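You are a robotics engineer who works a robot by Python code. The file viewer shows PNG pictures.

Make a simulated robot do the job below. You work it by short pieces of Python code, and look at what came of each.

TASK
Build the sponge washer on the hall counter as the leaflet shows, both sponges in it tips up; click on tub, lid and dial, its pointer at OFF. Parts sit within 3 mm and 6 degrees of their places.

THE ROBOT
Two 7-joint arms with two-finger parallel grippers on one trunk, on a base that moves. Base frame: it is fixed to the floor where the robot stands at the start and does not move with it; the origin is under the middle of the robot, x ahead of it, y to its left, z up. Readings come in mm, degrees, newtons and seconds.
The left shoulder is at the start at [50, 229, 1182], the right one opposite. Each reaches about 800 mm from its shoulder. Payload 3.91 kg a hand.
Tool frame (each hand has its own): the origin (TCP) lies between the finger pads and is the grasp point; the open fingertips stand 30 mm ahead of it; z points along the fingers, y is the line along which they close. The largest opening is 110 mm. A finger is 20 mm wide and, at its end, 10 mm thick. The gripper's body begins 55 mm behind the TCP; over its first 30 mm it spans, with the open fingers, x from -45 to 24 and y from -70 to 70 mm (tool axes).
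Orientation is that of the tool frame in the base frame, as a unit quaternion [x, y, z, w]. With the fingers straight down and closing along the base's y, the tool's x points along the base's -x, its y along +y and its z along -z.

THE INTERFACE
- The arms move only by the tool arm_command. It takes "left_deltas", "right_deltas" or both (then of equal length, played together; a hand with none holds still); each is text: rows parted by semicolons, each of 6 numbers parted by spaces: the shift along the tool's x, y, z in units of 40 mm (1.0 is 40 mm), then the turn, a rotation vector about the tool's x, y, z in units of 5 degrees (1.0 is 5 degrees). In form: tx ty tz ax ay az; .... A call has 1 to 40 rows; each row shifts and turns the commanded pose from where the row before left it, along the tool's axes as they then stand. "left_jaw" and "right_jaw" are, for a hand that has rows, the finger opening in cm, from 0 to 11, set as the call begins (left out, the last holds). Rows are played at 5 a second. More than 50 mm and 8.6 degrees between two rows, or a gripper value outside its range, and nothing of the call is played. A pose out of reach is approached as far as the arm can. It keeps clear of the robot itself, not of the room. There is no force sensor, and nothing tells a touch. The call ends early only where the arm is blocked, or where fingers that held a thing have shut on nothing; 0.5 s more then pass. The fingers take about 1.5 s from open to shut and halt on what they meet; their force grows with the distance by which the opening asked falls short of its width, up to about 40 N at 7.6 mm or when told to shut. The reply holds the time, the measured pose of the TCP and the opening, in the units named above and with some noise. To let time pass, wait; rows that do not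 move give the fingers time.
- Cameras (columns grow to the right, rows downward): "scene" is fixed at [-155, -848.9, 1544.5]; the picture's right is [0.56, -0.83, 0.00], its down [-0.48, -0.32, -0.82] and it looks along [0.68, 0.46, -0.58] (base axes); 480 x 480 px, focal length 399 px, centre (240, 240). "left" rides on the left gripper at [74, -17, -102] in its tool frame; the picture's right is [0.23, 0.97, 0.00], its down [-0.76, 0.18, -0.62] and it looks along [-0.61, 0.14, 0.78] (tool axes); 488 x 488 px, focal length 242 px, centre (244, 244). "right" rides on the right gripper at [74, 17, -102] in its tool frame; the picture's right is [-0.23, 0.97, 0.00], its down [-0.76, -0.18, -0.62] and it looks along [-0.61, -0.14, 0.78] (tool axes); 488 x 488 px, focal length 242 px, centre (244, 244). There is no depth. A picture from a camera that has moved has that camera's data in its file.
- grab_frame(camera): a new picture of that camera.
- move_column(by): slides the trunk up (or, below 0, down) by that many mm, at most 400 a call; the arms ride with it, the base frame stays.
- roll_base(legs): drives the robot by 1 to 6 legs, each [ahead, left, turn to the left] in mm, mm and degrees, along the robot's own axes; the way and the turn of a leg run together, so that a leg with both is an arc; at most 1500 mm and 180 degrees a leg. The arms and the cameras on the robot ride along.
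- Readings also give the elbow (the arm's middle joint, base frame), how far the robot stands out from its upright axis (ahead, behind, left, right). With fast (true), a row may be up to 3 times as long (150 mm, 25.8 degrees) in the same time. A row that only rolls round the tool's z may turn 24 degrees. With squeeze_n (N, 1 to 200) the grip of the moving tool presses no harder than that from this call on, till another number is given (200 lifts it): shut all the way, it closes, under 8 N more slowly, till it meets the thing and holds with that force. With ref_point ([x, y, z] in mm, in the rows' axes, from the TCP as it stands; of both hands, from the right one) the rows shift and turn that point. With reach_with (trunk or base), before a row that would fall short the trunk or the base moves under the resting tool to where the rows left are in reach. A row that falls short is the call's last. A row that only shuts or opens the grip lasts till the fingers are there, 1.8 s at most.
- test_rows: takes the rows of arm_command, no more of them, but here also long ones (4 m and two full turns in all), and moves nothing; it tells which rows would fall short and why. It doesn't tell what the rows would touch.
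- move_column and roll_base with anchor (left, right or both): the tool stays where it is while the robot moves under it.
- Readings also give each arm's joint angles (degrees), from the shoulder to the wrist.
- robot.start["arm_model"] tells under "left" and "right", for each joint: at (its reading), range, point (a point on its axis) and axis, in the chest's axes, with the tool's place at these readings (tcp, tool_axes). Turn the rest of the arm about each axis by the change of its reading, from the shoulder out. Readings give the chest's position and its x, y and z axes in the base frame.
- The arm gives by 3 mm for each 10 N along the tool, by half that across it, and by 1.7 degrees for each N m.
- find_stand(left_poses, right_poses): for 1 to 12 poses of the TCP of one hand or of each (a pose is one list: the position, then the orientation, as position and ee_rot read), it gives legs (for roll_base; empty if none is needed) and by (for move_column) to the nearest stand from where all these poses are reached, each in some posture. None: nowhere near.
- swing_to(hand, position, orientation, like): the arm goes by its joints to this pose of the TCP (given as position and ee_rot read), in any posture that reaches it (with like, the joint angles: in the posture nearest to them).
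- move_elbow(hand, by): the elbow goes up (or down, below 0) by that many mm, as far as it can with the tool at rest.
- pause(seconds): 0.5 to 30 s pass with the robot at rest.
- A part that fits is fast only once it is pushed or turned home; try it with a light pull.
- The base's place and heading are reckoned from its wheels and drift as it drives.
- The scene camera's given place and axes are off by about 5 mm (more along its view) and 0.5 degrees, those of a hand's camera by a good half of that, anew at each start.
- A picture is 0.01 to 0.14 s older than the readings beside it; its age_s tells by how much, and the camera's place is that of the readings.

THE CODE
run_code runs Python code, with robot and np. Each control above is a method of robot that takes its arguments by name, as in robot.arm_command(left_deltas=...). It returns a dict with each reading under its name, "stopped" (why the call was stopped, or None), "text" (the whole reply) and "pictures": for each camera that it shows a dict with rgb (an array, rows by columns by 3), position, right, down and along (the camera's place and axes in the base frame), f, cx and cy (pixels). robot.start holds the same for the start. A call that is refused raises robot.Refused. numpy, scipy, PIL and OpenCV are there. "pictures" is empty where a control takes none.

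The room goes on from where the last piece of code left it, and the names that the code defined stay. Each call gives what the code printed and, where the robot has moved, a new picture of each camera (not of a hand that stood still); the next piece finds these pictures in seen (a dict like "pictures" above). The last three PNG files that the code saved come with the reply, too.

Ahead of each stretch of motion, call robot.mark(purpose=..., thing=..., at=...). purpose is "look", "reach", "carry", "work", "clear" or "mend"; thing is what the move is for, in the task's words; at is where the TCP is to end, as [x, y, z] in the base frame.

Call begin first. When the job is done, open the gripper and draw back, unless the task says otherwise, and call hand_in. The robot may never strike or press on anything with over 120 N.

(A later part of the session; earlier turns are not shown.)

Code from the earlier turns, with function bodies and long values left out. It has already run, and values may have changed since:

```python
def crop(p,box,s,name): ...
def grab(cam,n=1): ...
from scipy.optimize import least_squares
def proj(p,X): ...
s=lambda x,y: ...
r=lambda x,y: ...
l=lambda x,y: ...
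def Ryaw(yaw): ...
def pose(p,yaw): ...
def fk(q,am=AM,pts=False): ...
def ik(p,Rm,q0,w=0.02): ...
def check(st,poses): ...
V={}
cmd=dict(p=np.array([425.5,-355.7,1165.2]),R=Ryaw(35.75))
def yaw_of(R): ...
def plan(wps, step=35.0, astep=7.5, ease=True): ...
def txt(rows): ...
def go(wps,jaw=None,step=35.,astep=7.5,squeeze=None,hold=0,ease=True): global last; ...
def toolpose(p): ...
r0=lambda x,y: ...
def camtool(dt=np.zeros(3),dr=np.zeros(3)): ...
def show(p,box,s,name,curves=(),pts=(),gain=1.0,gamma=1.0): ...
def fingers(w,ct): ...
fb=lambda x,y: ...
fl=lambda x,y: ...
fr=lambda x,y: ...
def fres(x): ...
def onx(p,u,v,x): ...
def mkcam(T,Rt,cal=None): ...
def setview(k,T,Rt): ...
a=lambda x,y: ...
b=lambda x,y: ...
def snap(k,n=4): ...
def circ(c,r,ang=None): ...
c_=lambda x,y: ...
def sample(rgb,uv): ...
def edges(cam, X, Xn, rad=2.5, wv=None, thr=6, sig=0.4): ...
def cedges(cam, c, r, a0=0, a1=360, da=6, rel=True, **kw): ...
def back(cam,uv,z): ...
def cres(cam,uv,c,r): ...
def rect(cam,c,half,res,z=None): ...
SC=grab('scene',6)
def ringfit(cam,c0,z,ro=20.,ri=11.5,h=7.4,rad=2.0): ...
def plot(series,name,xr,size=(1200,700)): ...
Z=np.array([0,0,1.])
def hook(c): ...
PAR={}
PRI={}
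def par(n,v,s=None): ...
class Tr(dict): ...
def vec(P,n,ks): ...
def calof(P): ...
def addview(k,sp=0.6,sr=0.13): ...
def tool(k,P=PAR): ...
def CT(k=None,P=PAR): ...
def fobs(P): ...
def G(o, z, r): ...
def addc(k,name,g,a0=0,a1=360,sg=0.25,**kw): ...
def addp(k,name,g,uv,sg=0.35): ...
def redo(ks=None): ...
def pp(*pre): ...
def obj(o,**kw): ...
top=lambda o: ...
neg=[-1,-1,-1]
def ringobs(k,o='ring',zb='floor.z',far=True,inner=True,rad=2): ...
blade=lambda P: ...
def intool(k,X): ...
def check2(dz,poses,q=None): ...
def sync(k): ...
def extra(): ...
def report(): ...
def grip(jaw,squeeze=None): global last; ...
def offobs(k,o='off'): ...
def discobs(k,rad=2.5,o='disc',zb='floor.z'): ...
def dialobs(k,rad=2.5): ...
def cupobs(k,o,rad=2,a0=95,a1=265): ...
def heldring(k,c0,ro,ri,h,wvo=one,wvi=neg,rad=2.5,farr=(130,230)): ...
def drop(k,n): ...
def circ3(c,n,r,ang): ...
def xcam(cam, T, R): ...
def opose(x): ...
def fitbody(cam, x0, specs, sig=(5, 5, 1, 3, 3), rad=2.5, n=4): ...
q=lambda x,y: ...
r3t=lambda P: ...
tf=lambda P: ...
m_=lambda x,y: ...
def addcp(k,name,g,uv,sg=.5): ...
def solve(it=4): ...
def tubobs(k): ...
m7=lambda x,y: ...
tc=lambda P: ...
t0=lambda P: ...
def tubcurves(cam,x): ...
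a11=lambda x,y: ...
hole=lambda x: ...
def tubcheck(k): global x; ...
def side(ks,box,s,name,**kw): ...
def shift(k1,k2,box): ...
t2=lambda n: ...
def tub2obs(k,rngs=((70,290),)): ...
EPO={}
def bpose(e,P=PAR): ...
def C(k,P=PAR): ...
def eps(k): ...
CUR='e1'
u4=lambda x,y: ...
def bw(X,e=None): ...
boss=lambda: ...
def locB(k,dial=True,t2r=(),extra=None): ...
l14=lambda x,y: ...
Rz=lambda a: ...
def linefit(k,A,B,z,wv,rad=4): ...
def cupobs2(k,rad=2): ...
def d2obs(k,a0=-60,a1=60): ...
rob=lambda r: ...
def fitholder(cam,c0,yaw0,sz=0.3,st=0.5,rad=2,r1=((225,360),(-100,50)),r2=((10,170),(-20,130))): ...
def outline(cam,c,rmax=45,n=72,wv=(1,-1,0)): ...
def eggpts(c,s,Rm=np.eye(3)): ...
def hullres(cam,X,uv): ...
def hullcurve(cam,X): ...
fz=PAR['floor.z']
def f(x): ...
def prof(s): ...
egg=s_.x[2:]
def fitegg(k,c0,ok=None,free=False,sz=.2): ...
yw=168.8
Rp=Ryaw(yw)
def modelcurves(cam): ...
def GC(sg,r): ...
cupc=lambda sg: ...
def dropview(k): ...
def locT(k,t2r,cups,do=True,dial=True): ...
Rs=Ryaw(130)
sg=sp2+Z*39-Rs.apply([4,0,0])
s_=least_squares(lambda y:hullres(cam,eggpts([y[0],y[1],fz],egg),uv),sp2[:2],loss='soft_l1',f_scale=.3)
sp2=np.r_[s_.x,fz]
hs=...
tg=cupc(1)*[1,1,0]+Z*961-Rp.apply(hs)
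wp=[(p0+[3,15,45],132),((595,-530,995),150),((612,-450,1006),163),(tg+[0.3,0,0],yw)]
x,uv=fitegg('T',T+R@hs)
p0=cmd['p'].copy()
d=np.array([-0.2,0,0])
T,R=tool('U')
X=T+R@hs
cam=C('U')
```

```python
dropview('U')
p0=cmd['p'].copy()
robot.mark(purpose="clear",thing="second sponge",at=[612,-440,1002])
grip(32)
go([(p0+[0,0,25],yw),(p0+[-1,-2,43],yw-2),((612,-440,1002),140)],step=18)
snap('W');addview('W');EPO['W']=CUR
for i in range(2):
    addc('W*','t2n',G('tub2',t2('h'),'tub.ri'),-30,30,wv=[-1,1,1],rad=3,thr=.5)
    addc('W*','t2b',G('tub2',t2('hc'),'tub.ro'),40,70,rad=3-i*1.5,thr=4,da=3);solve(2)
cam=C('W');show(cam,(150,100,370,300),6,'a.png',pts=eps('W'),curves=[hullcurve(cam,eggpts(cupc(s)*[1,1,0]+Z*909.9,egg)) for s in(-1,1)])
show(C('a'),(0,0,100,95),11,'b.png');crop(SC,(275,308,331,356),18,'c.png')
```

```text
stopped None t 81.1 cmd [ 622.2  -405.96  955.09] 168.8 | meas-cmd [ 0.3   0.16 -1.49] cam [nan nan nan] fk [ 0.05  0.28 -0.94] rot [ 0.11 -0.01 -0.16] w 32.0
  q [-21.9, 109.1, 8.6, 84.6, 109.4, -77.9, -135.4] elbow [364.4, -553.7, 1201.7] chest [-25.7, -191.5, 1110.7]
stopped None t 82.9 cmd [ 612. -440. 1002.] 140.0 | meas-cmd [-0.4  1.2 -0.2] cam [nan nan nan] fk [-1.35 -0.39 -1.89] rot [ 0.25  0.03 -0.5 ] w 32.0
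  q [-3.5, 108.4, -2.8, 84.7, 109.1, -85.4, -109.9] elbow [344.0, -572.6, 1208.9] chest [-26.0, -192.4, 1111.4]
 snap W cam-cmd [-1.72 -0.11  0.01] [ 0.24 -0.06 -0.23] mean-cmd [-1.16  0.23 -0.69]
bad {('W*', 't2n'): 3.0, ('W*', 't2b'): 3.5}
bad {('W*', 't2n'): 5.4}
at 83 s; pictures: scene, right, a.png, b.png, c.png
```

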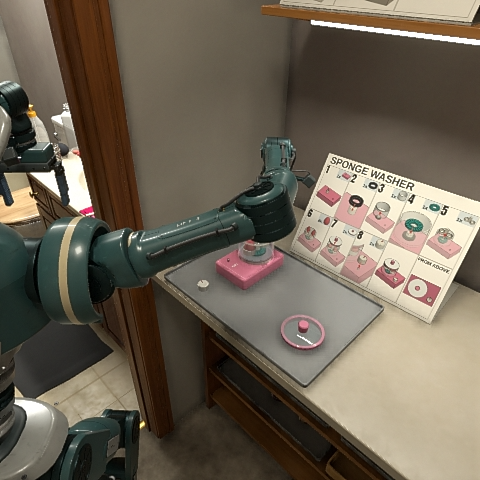

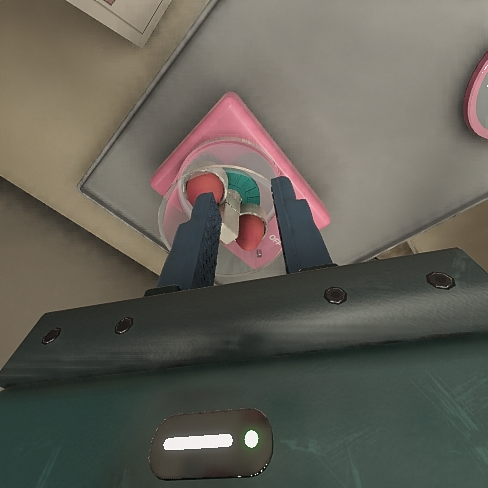

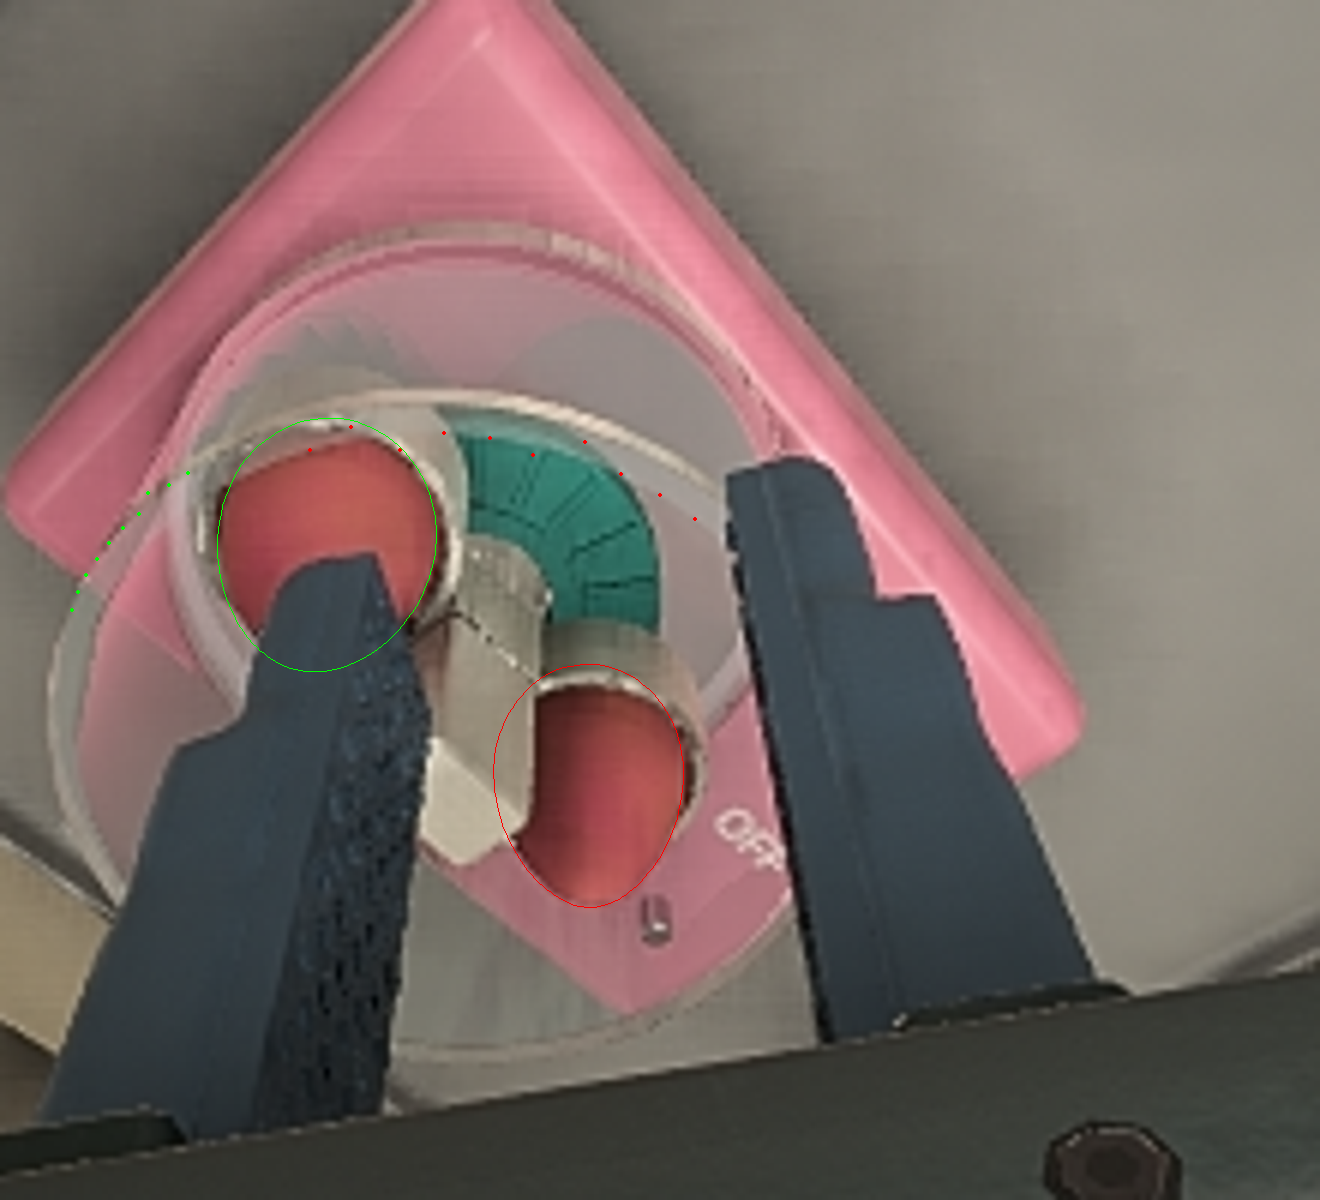

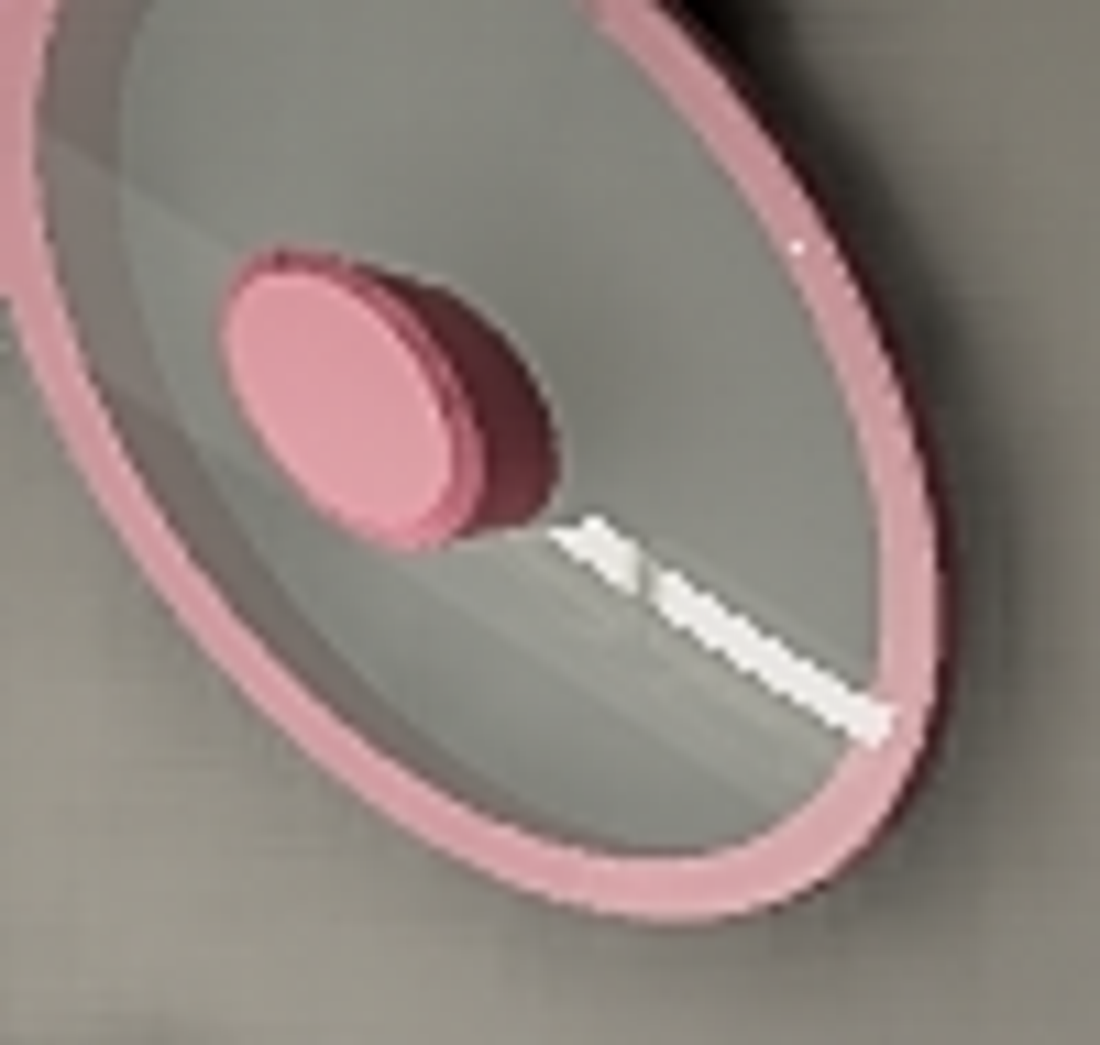

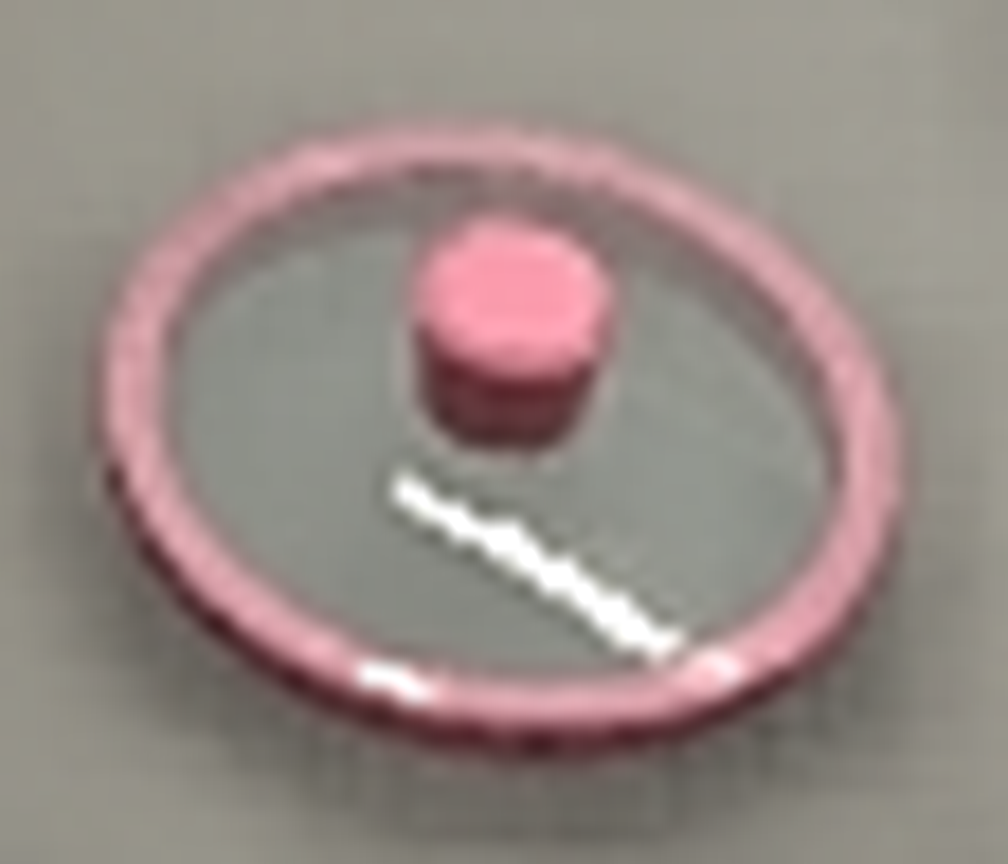

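```python
dropview('W')
obj('lid',x=450,y=-627,h=13,ri=46,ro=52,hk=31,rk=10)
pink=[1,-1,0];unp=[-1,1,0]
addcp('a','lidm',G('lid',top('lid'),'lid.ri'),np.array([(35,150),(130,490),(330,730),(650,858),(880,650),(810,290),(620,40)])/11,.7)
addp('a','knob',lambda P:np.array([P['lid.x'],P['lid.y'],P['floor.z']+P['lid.hk']]),(336/11,396/11),.7)
PRI['lid.h']=(13,3);solve(3);pp('lid')
for it in range(3):
    for k in 'aMPT': addc(k,'lidi',G('lid',top('lid'),'lid.ri'),0,360,wv=[2,0,0],rad=[4,2,2][it],thr=10)
    solve(2)
pp('lid')
lc=lambda cam:[proj(cam,circ(*G('lid',top('lid'),r_)(PAR))) for r_ in('lid.ri','lid.ro')]+[proj(cam,circ(*G('lid','floor.z','lid.ro')(PAR)))]
show(C('T'),(420,150,488,250),10,'a.png',curves=lc(C('T')),pts=eps('T'));show(C('a'),(0,0,100,95),10,'b.png',curves=lc(C('a')))
```

```text
lid x=448.02(0.87) y=-623.50(1.91) h=12.97(2.99) ri=43.83(0.49) ro=52.00(50.00) hk=35.97(3.17) rk=10.00(50.00)
lid x=448.67(0.40) y=-624.83(0.50) h=10.69(0.53) ri=43.59(0.14) ro=52.00(50.00) hk=34.19(1.35) rk=10.00(50.00)
at 83 s; pictures: a.png, b.png
```

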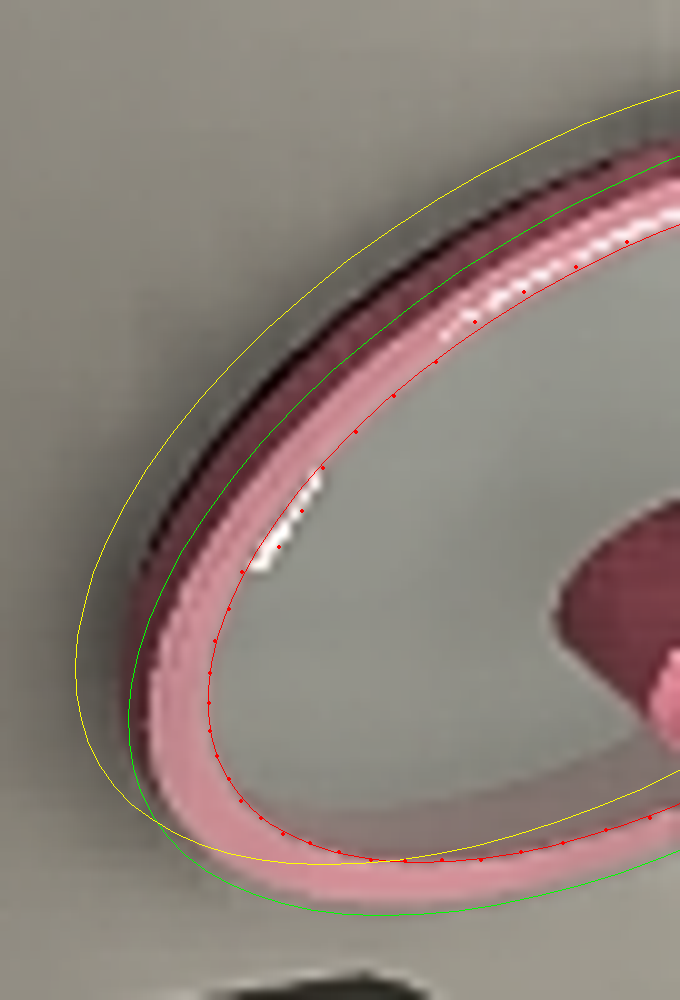

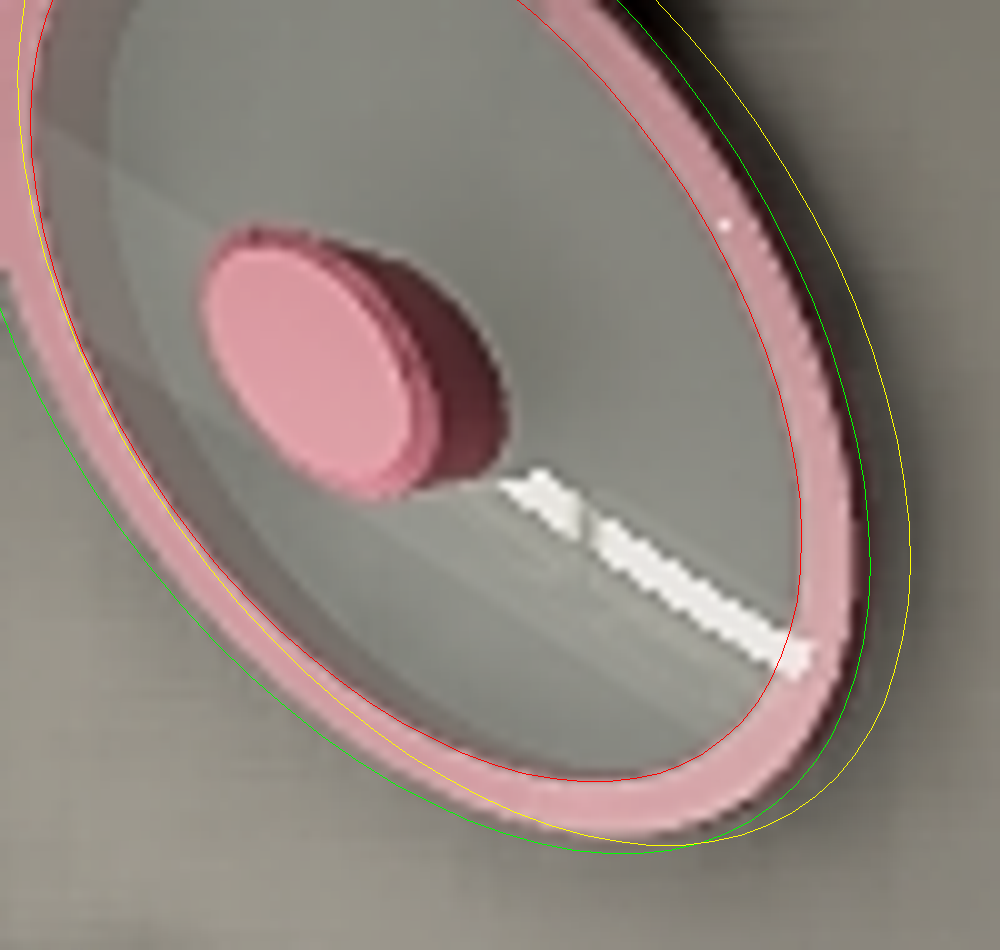

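```python
lg=np.r_[vec(PAR,'lid','xy'),fz+12.5+30]
wp=[((530,-535,990),108),((455,-618,945),78),(lg+[0.5,0,36],75)]
print(robot.test_rows(right_deltas=txt(plan(wp+[(lg,75)])[0]))['text'])
robot.mark(purpose="reach",thing="lid",at=[float(v) for v in lg])
go(wp,jaw=38)
snap('X');addview('X')
for it in range(2):
    addc('X','lidi',G('lid',top('lid'),'lid.ri'),-110,110,wv=[2,0,0],rad=[4,2][it],thr=10);solve(2)
pp('lid');T,R=tool('X');print(T-cmd['p'],R[:2,2]*57.3,intool('X',np.r_[vec(PAR,'lid','xy'),fz]))
show(C('X'),(160,105,335,255),7,'a.png',pts=eps('X'))
```

```text
every row is in reach
stopped None t 85.4 cmd [ 449.17 -624.83  923.36] 75.0 | meas-cmd [-1.37  1.23 -0.56] cam [nan nan nan] fk [-1.79 -0.4  -0.77] rot [-0.09 -0.07 -0.11] w 38.2
  q [38.1, 133.2, -78.0, 104.1, 119.8, -56.6, -73.6] elbow [190.5, -613.9, 1270.0] chest [-26.0, -192.4, 1111.1]
 snap X cam-cmd [-1.49  1.35 -0.16] [-0.15 -0.12  0.  ] mean-cmd [-1.55  0.73 -0.5 ]
lid x=448.63(0.34) y=-624.12(0.38) h=11.15(0.45) ri=43.43(0.10) ro=52.00(50.00) hk=34.71(1.31) rk=10.00(50.00)
[-1.28 -0.16 -0.54] [ 0.08 -0.13] [-1.17 -0.34 77.96]
at 85 s; pictures: scene, right, a.png
```

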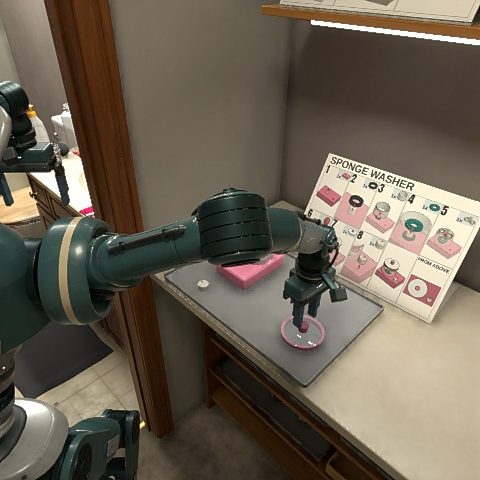

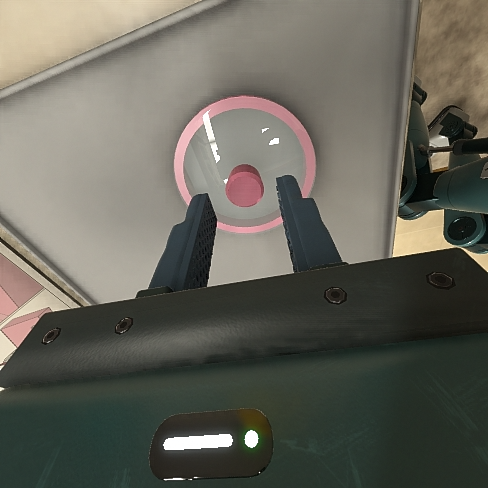

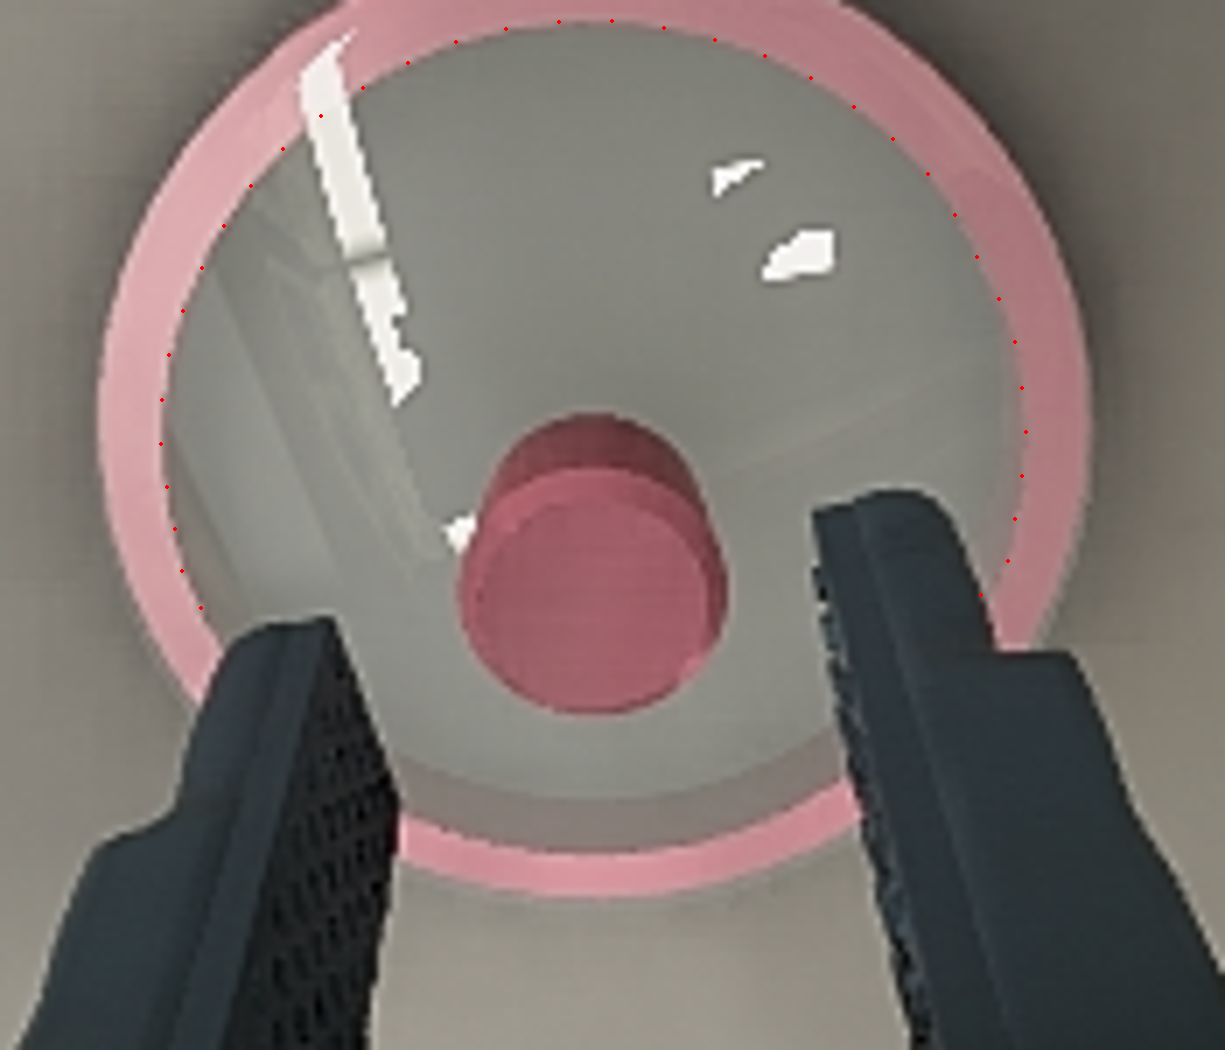

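```python
obj('lid',zs=12,rs=11.3,rq=42.5);PAR['lid.ro']=50
lz=lambda n:(lambda P:P['floor.z']+P['lid.'+n])
for it in range(3):
    for k in 'aTX':
        addc(k,'stem',G('lid',lz('zs'),'lid.rs'),-65,65,wv=[0,1,1],rad=[4,2,2][it])
        addc(k,'lido',G('lid',top('lid'),'lid.ro'),150,210,wv=[-2,0,0],rad=[4,2,2][it],thr=10,da=4)
    addc('X','lido2',G('lid',top('lid'),'lid.ro'),-100,100,wv=[-2,0,0],rad=2,thr=10)
    addc('X','lidi2',G('lid',top('lid'),'lid.ri'),152,210,wv=[2,0,0],rad=2,thr=10,da=4)
    addc('X','knobt',G('lid',lz('hk'),'lid.rk'),150,210,wv=[-1,1,1],rad=3,thr=5)
    addc('X','knobt2',G('lid',lz('hk'),'lid.rk'),-100,-30,wv=neg,rad=2,thr=5)
    for k in 'aTX': addc(k,'skirt',G('lid','floor.z','lid.rq'),155,208,wv=[0,-1,-1],rad=[4,2,2][it],thr=3,da=4)
    solve(2)
pp('lid');T,R=tool('X');print(T-cmd['p'],R[:2,2]*57.3,intool('X',np.r_[vec(PAR,'lid','xy'),fz]))
show(C('X'),(160,90,335,245),7,'a.png',pts=eps('X'))
```

```text
bad {('a', 'stem'): 2.4, ('X', 'lido'): 2.5}
lid x=448.69(0.33) y=-624.08(0.37) h=11.23(0.43) ri=43.42(0.09) ro=49.61(0.11) hk=35.34(0.46) rk=10.68(0.07) zs=15.72(0.49) rs=10.94(0.11) rq=42.84(0.27)
[-1.3  -0.05 -0.75] [ 0.18 -0.17] [-1.15 -0.29 77.75]
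at 85 s; pictures: a.png
```

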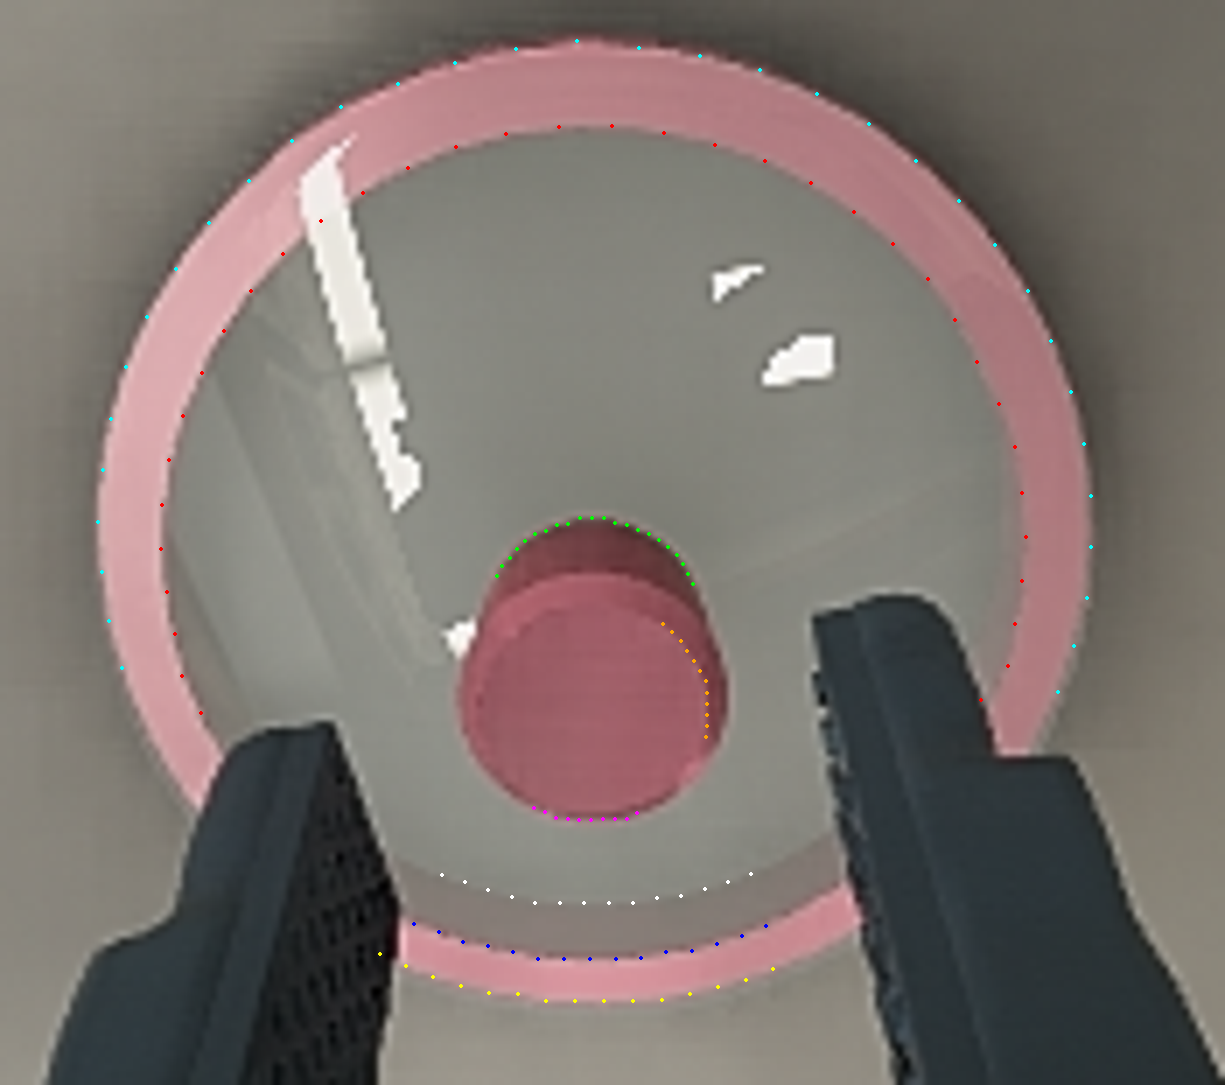

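```python
d=np.r_[vec(PAR,'lid','xy'),fz+47.5]-T;p0=cmd['p'].copy()
go([(p0+d*[.7,.7,0]-10*Z,75),(p0+d*[.7,.7,1],75)],step=10)
snap('Y');addview('Y')
for it in range(2):
    addc('Y','lidi',G('lid',top('lid'),'lid.ri'),-75,85,wv=[2,0,0],rad=[4,2][it],thr=10);addc('Y','lidi2',G('lid',top('lid'),'lid.ri'),152,210,wv=[2,0,0],rad=3,thr=10,da=4);addc('Y','stem',G('lid',lz('zs'),'lid.rs'),-65,65,wv=[0,1,1],rad=3);solve(2)
pp('lid');hl=intool('Y',np.r_[vec(PAR,'lid','xy'),PAR['floor.z']]);print(hl)
show(C('Y'),(145,95,355,275),6,'a.png',pts=eps('Y'))
if np.abs(hl[:2]).max()<1.3:
    grip(0,30);snap('Z');show(V['Z'],(145,95,355,275),6,'b.png',pts=eps('Y'))
```

```text
stopped None t 86.8 cmd [ 449.74 -624.27  893.11] 75.0 | meas-cmd [-0.74 -1.03 -1.01] cam [nan nan nan] fk [-0.66 -0.37 -0.78] rot [-0.25 -0.05  0.05] w 38.2
  q [37.0, 129.9, -81.0, 103.7, 118.4, -51.8, -72.7] elbow [207.9, -612.4, 1261.7] chest [-26.0, -192.5, 1111.5]
 snap Y cam-cmd [-0.01  0.21  0.92] [-0.09 -0.05  0.02] mean-cmd [-0.47 -0.39 -0.29]
lid x=448.69(0.30) y=-624.12(0.32) h=11.31(0.39) ri=43.45(0.08) ro=49.63(0.11) hk=35.41(0.43) rk=10.69(0.07) zs=15.77(0.45) rs=10.94(0.09) rq=42.90(0.25)
[-0.26  0.75 47.39]
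stopped None t 88.0 cmd [ 449.74 -624.27  893.11] 75.0 | meas-cmd [-0.94 -1.23 -1.21] cam [nan nan nan] fk [-0.66 -0.37 -0.78] rot [-0.25 -0.05  0.05] w 23.3
  q [37.0, 129.9, -81.0, 103.7, 118.4, -51.8, -72.7] elbow [207.9, -612.4, 1261.7] chest [-26.0, -192.5, 1111.5]
 snap Z cam-cmd [-0.16  0.    0.8 ] [-0.09 -0.02  0.03] mean-cmd [-0.59 -0.53 -0.4 ]
at 88 s; pictures: scene, right, a.png, b.png
```

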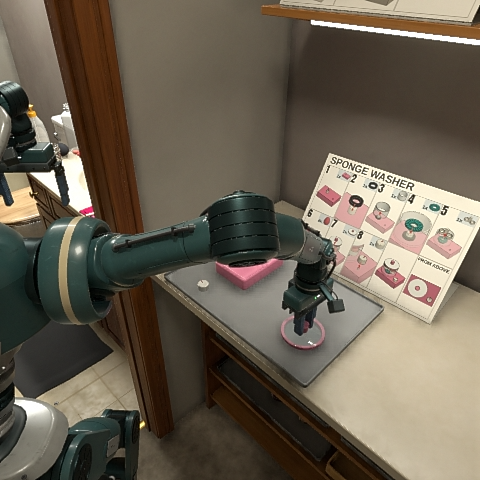

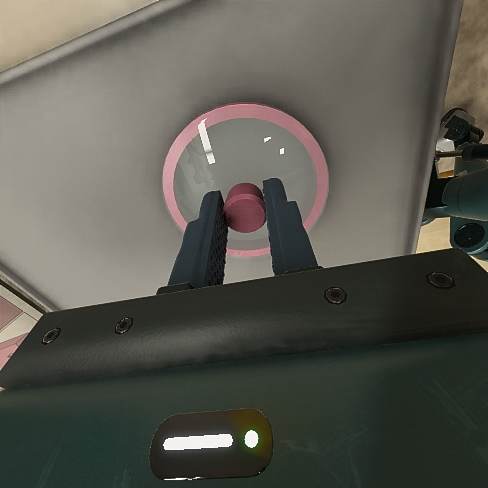

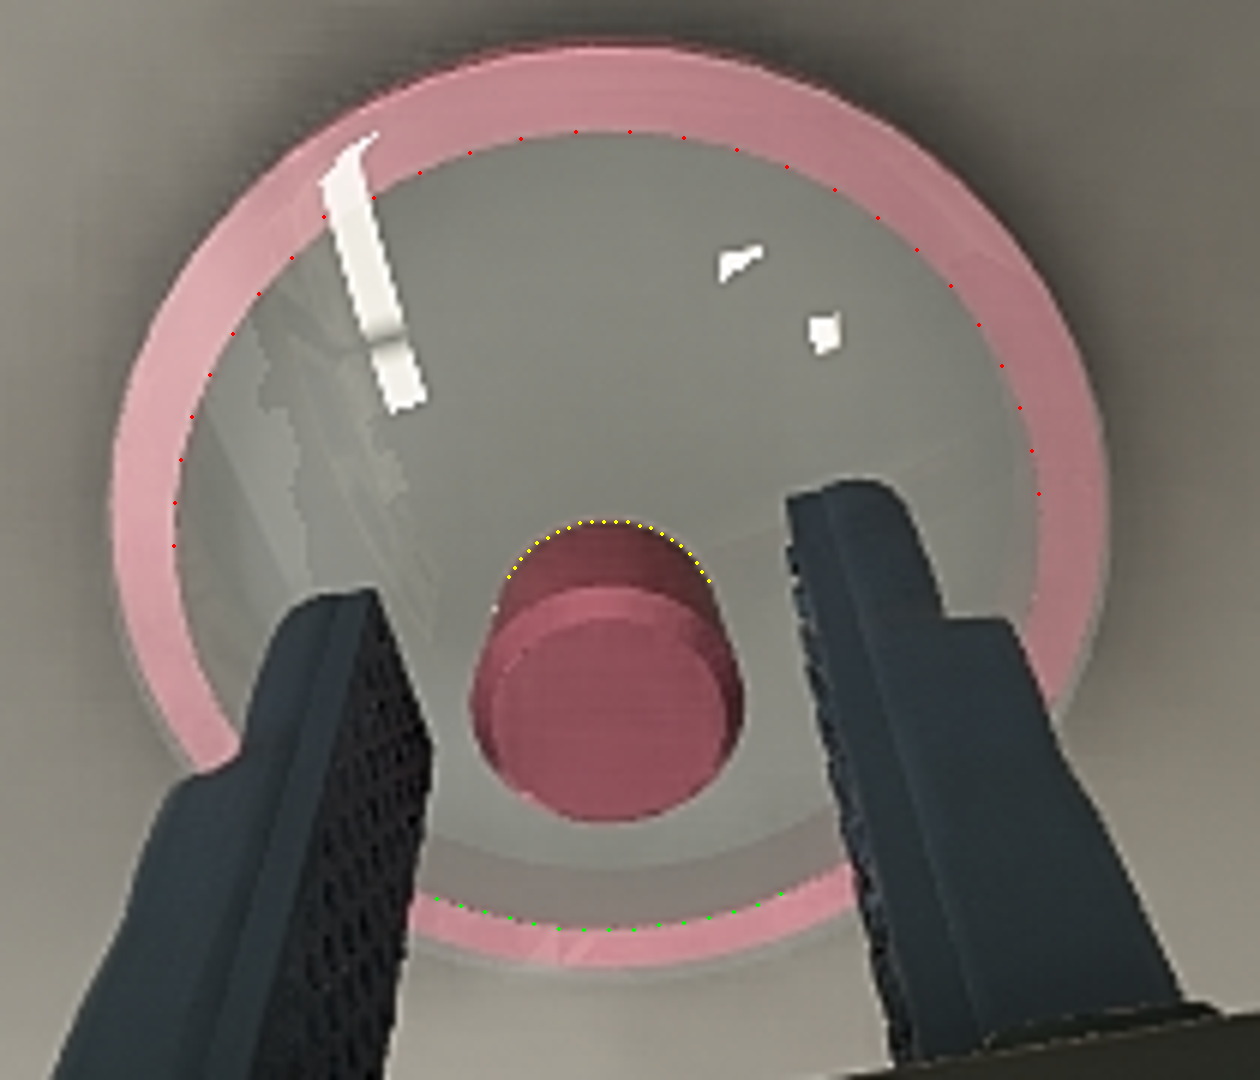

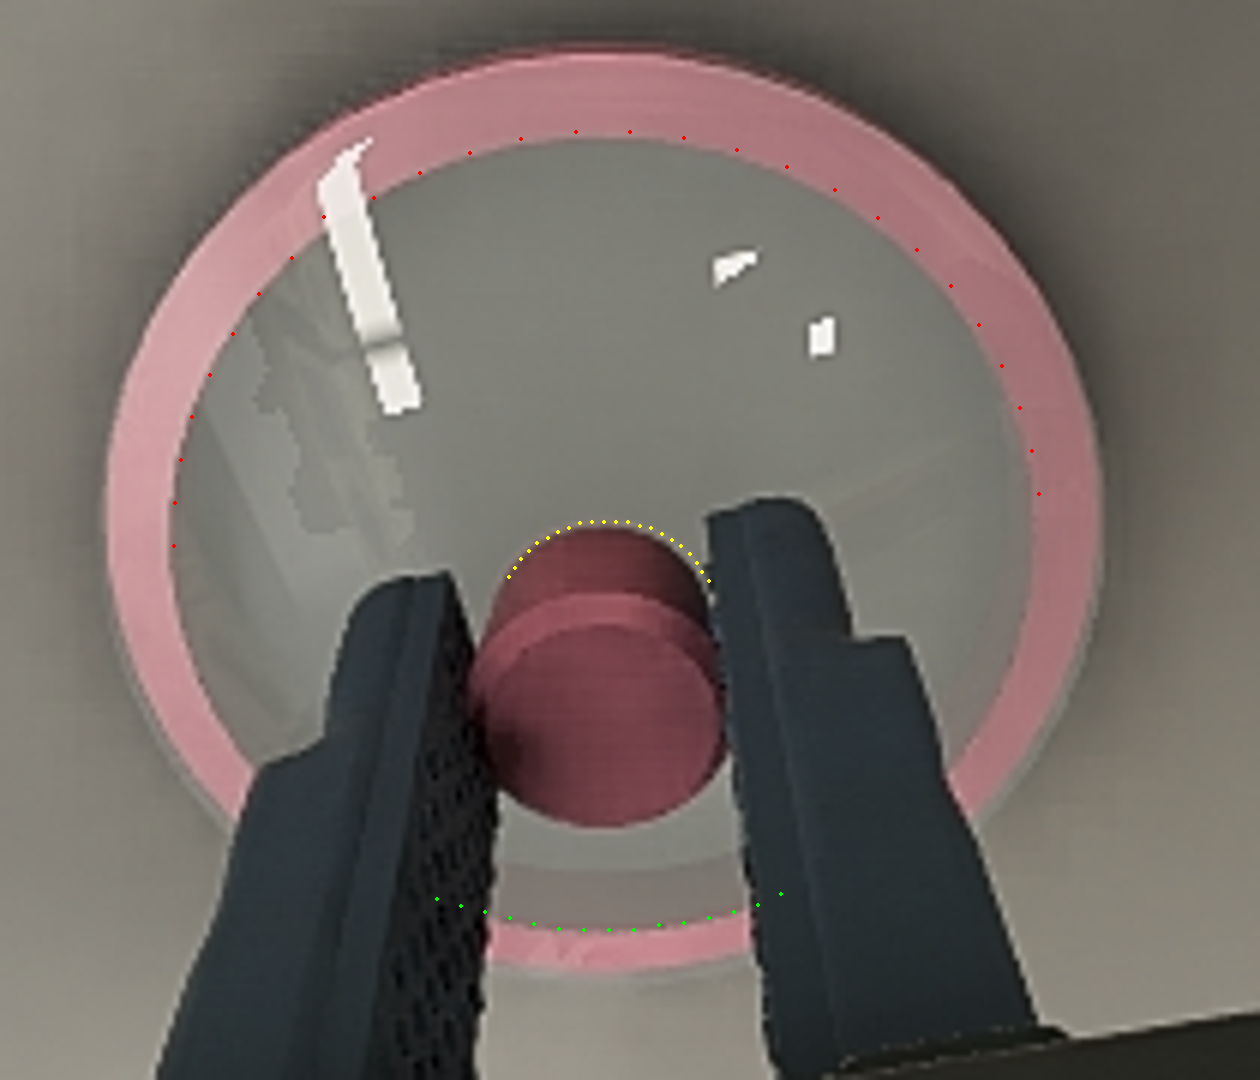

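```python
hl=hl+[-0.3,-0.7,0]
yw=79;Rp=Ryaw(yw);tc2=lambda:bw(vec(PAR,'tub2','xyz'))*[1,1,0]
tg=tc2()+Z*962-Rp.apply(hl)
p0=cmd['p'].copy()
wp=[(p0+[5,8,45],75),((520,-520,1005),77),((572,-445,1020),78),(tg,yw)]
robot.mark(purpose="carry",thing="lid",at=[float(v) for v in tg-15*Z])
go(wp)
snap('a2');addview('a2');EPO['a2']=CUR
for i in range(2): offobs('a2*');dialobs('a2',2);solve(2)
T,R=tool('a2');print(T-cmd['p'],R[:2,2]*57.3)
P=PAR
lspec=[(P['lid.h'],P['lid.ri'],-95,95,[2,0,0]),(P['lid.zs'],P['lid.rs'],-50,50,[0,1,1]),(P['lid.hk'],P['lid.rk'],150,210,[-1,1,1]),(P['lid.h'],P['lid.ri'],162,200,[2,0,0])]
x,E=fitbody(C('a2'),T+R@hl,lspec,sig=(3,3,.3,2,2));print(T+R@hl,tc2())
cam=C('a2');show(cam,(145,75,375,275),6,'a.png',pts=eps('a2')+E,curves=[hullcurve(cam,eggpts(cupc(s)*[1,1,0]+Z*909.9,egg)) for s in(-1,1)])
crop(grab('scene',4),(225,205,295,285),12,'b.png')
```

```text
stopped None t 90.7 cmd [ 601.36 -402.53 1009.39] 79.0 | meas-cmd [ 0.14  0.23 -0.19] cam [nan nan nan] fk [-0.68 -0.92 -0.69] rot [-0.09 -0.07 -0.12] w 23.0
  q [-9.7, 122.2, -7.8, 88.8, 123.4, -74.4, -48.6] elbow [341.6, -534.5, 1269.7] chest [-26.0, -192.5, 1111.6]
 snap a2 cam-cmd [-0.02  0.05  0.03] [-0.06  0.01 -0.11] mean-cmd [-0.19 -0.21 -0.28]
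[ 0.06 -0.55 -0.33] [ 0.04 -0.07]
fit [ 601.71 -402.22  961.92    1.42   -1.02] sd [0.1  0.13 0.2  0.35 0.43] rms 0.28 [24, 17, 10, 3]
[ 601.51 -402.58  961.67] [ 601.4  -401.95    0.  ]
at 91 s; pictures: scene, right, a.png, b.png
```

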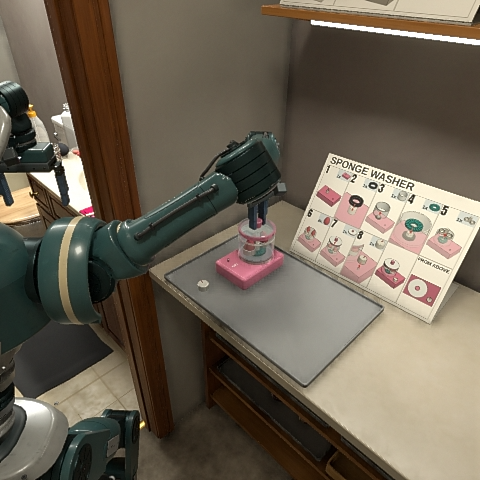

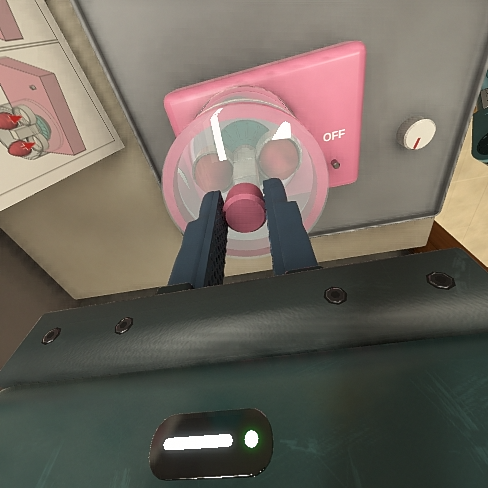

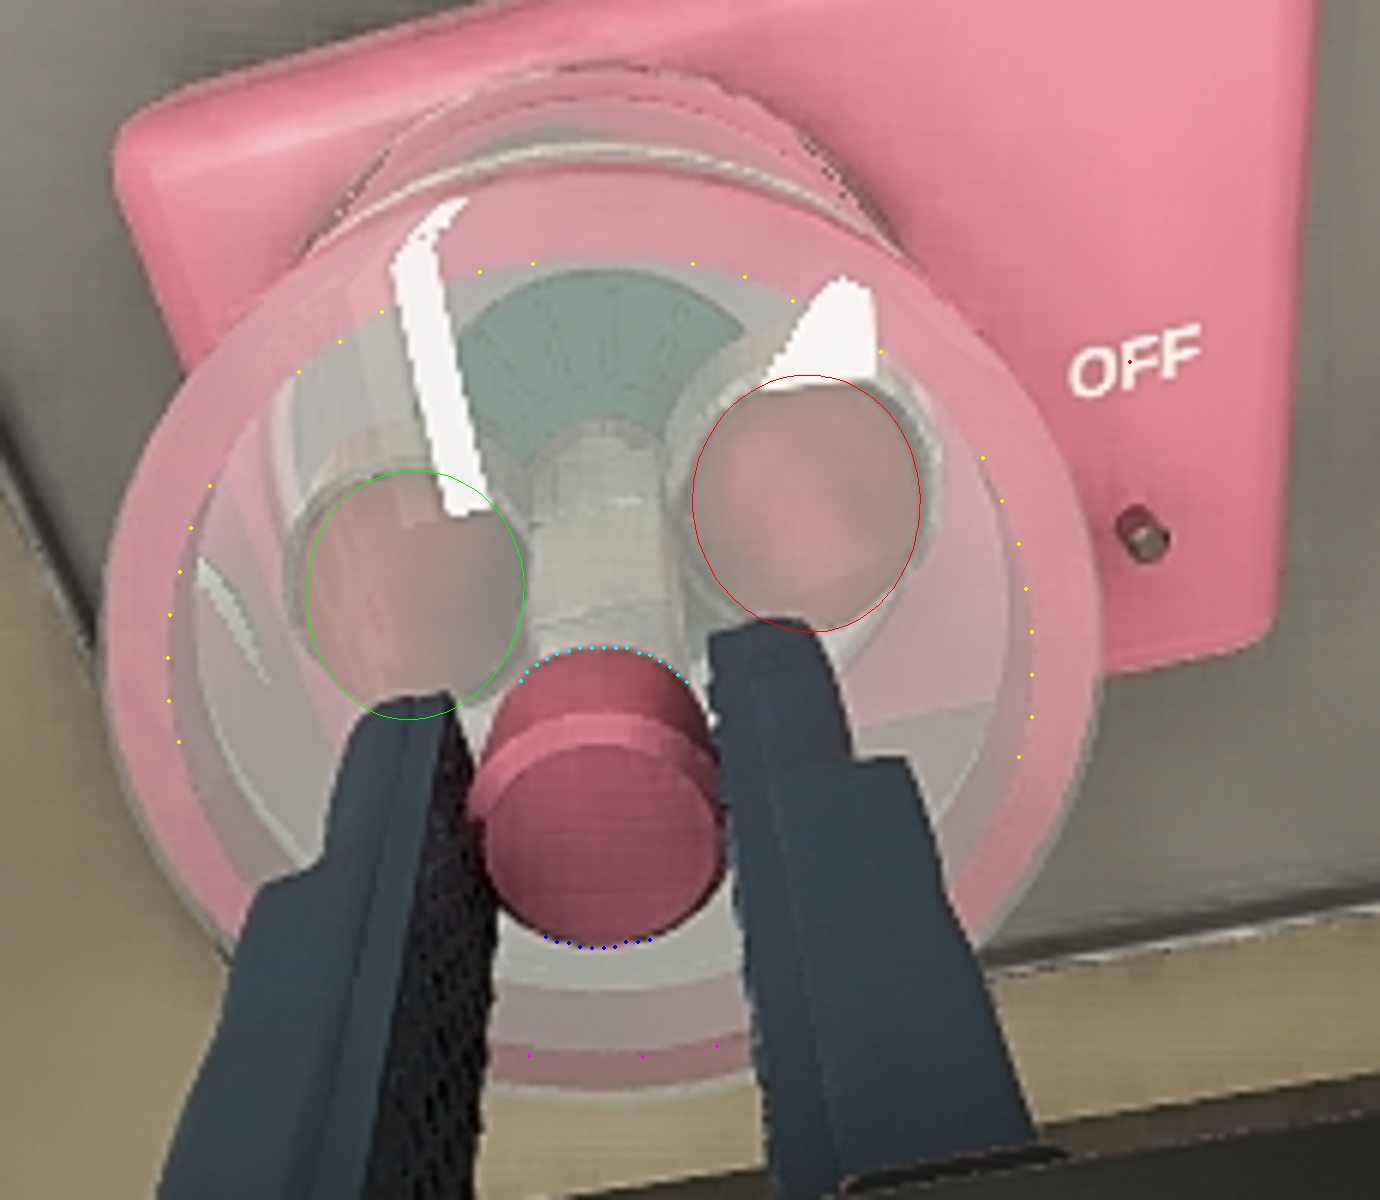

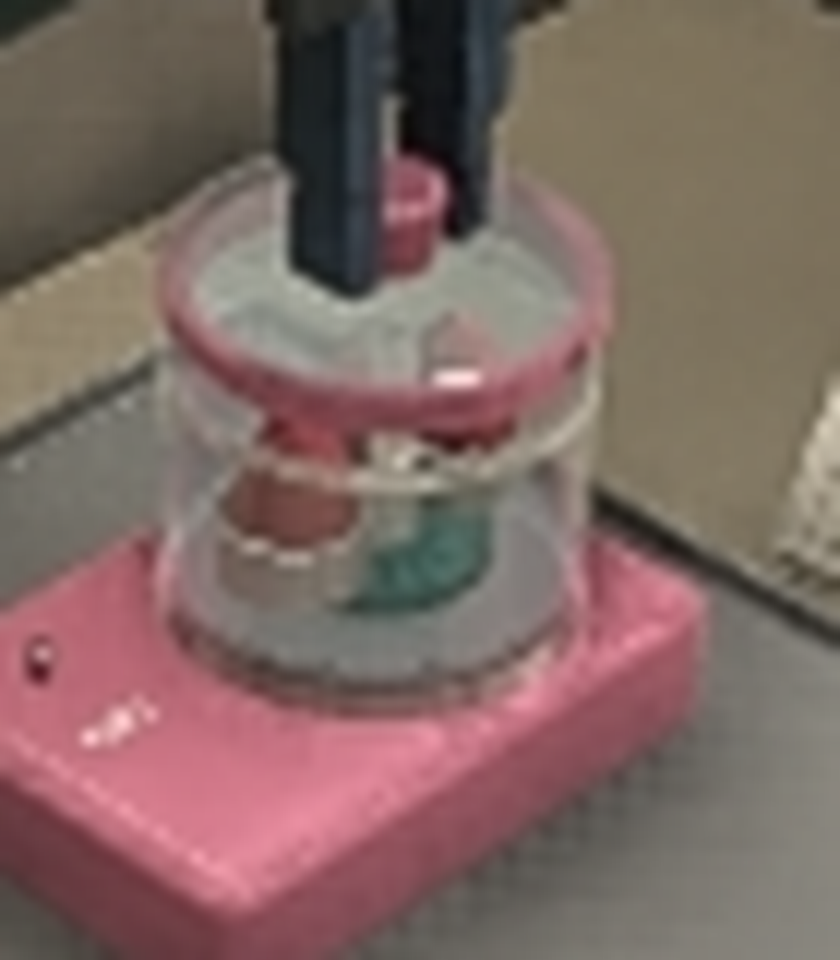

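```python
lspec=[(P['lid.h'],P['lid.ri'],-75,85,[1,-1,0]),(P['lid.zs'],P['lid.rs'],-50,50,[0,1,1]),(P['lid.hk'],P['lid.rk'],150,210,[-1,1,1]),(P['lid.h'],P['lid.ri'],165,197,[1,-1,0])]
for k in('Y','Z','a2'):
    cam=C('Y');cam['rgb']=V[k]['rgb'];x,E=fitbody(cam,np.r_[vec(PAR,'lid','xy'),PAR['floor.z']],lspec,sig=(3,3,.5,2,2));print(k,intool('Y',x[:3]))
print(shift('Z','a2',(228,185,262,228)),shift('Y','Z',(228,185,262,228)))
hl=intool('Y',x[:3])
addp('a2*','pin','pin',(145+1150/6,75+543/6));solve(2)
T,R=tool('a2');X=T+R@hl;d=(tc2()-X)*[.7,.7,0];print(X,d)
go([(cmd['p']+d+(955-X[2])*Z,yw)],step=4,ease=False)
def locL(k):
    snap(k);addview(k);EPO[k]=CUR
    for i in range(2): offobs(k+'*');dialobs(k,2);solve(2)
    T,R=tool(k);print('tool-cmd',T-cmd['p'],R[:2,2]*57.3,'lid by hand',T+R@hl,tc2())
    x,E=fitbody(C(k),T+R@hl,lspec,sig=(3,3,1,2,2))
    cam=C(k);show(cam,(145,75,375,275),5,'a.png',pts=eps(k)+E,curves=[proj(cam,circ(tc2()+Z*(PAR['tub2.z']+PAR['tub.hc']),PAR['tub.ro']))])
    return T,R,x
T,R,x=locL('b2')
```

```text
fit [ 448.72 -624.02  844.65    0.11   -0.16] sd [0.14 0.11 0.18 0.32 0.52] rms 0.15 [27, 17, 10, 6]
Y [-0.37  0.74 47.72]
fit [ 449.43 -623.94  844.88    0.09   -0.28] sd [0.13 0.11 0.18 0.35 0.5 ] rms 0.22 [27, 17, 10, 6]
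Z [-0.62  0.08 47.49]
fit [ 449.57 -623.84  845.17    0.73   -0.88] sd [0.19 0.31 0.41 1.2  0.73] rms 0.29 [22, 17, 10, 0]
a2 [-0.75 -0.03 47.19]
(array([-0.22,  0.07]), 0.826) (array([0.16, 1.31]), 0.601)
[ 601.64 -402.45  961.82] [-0.17  0.35 -0.  ]
stopped None t 91.4 cmd [ 601.19 -402.18 1002.56] 79.0 | meas-cmd [-0.79  0.08 -0.76] cam [nan nan nan] fk [-0.76 -1.13 -1.13] rot [-0.09 -0.07 -0.12] w 23.0
  q [-10.1, 121.7, -8.0, 89.3, 122.8, -73.5, -48.2] elbow [344.3, -535.4, 1266.1] chest [-26.0, -192.5, 1111.6]
 snap b2 cam-cmd [ 0.11 -0.11  0.73] [-0.09 -0.19 -0.04] mean-cmd [-0.48 -0.39 -0.39]
tool-cmd [-0.46 -0.29 -0.44] [ 0.1  -0.06] lid by hand [ 600.99 -401.78  954.93] [ 601.4  -401.95    0.  ]
fit [ 600.87 -401.97  954.75    0.17   -0.49] sd [0.13 0.13 0.21 0.36 0.52] rms 0.28 [25, 17, 10, 5]
at 91 s; pictures: scene, right, a.png
```

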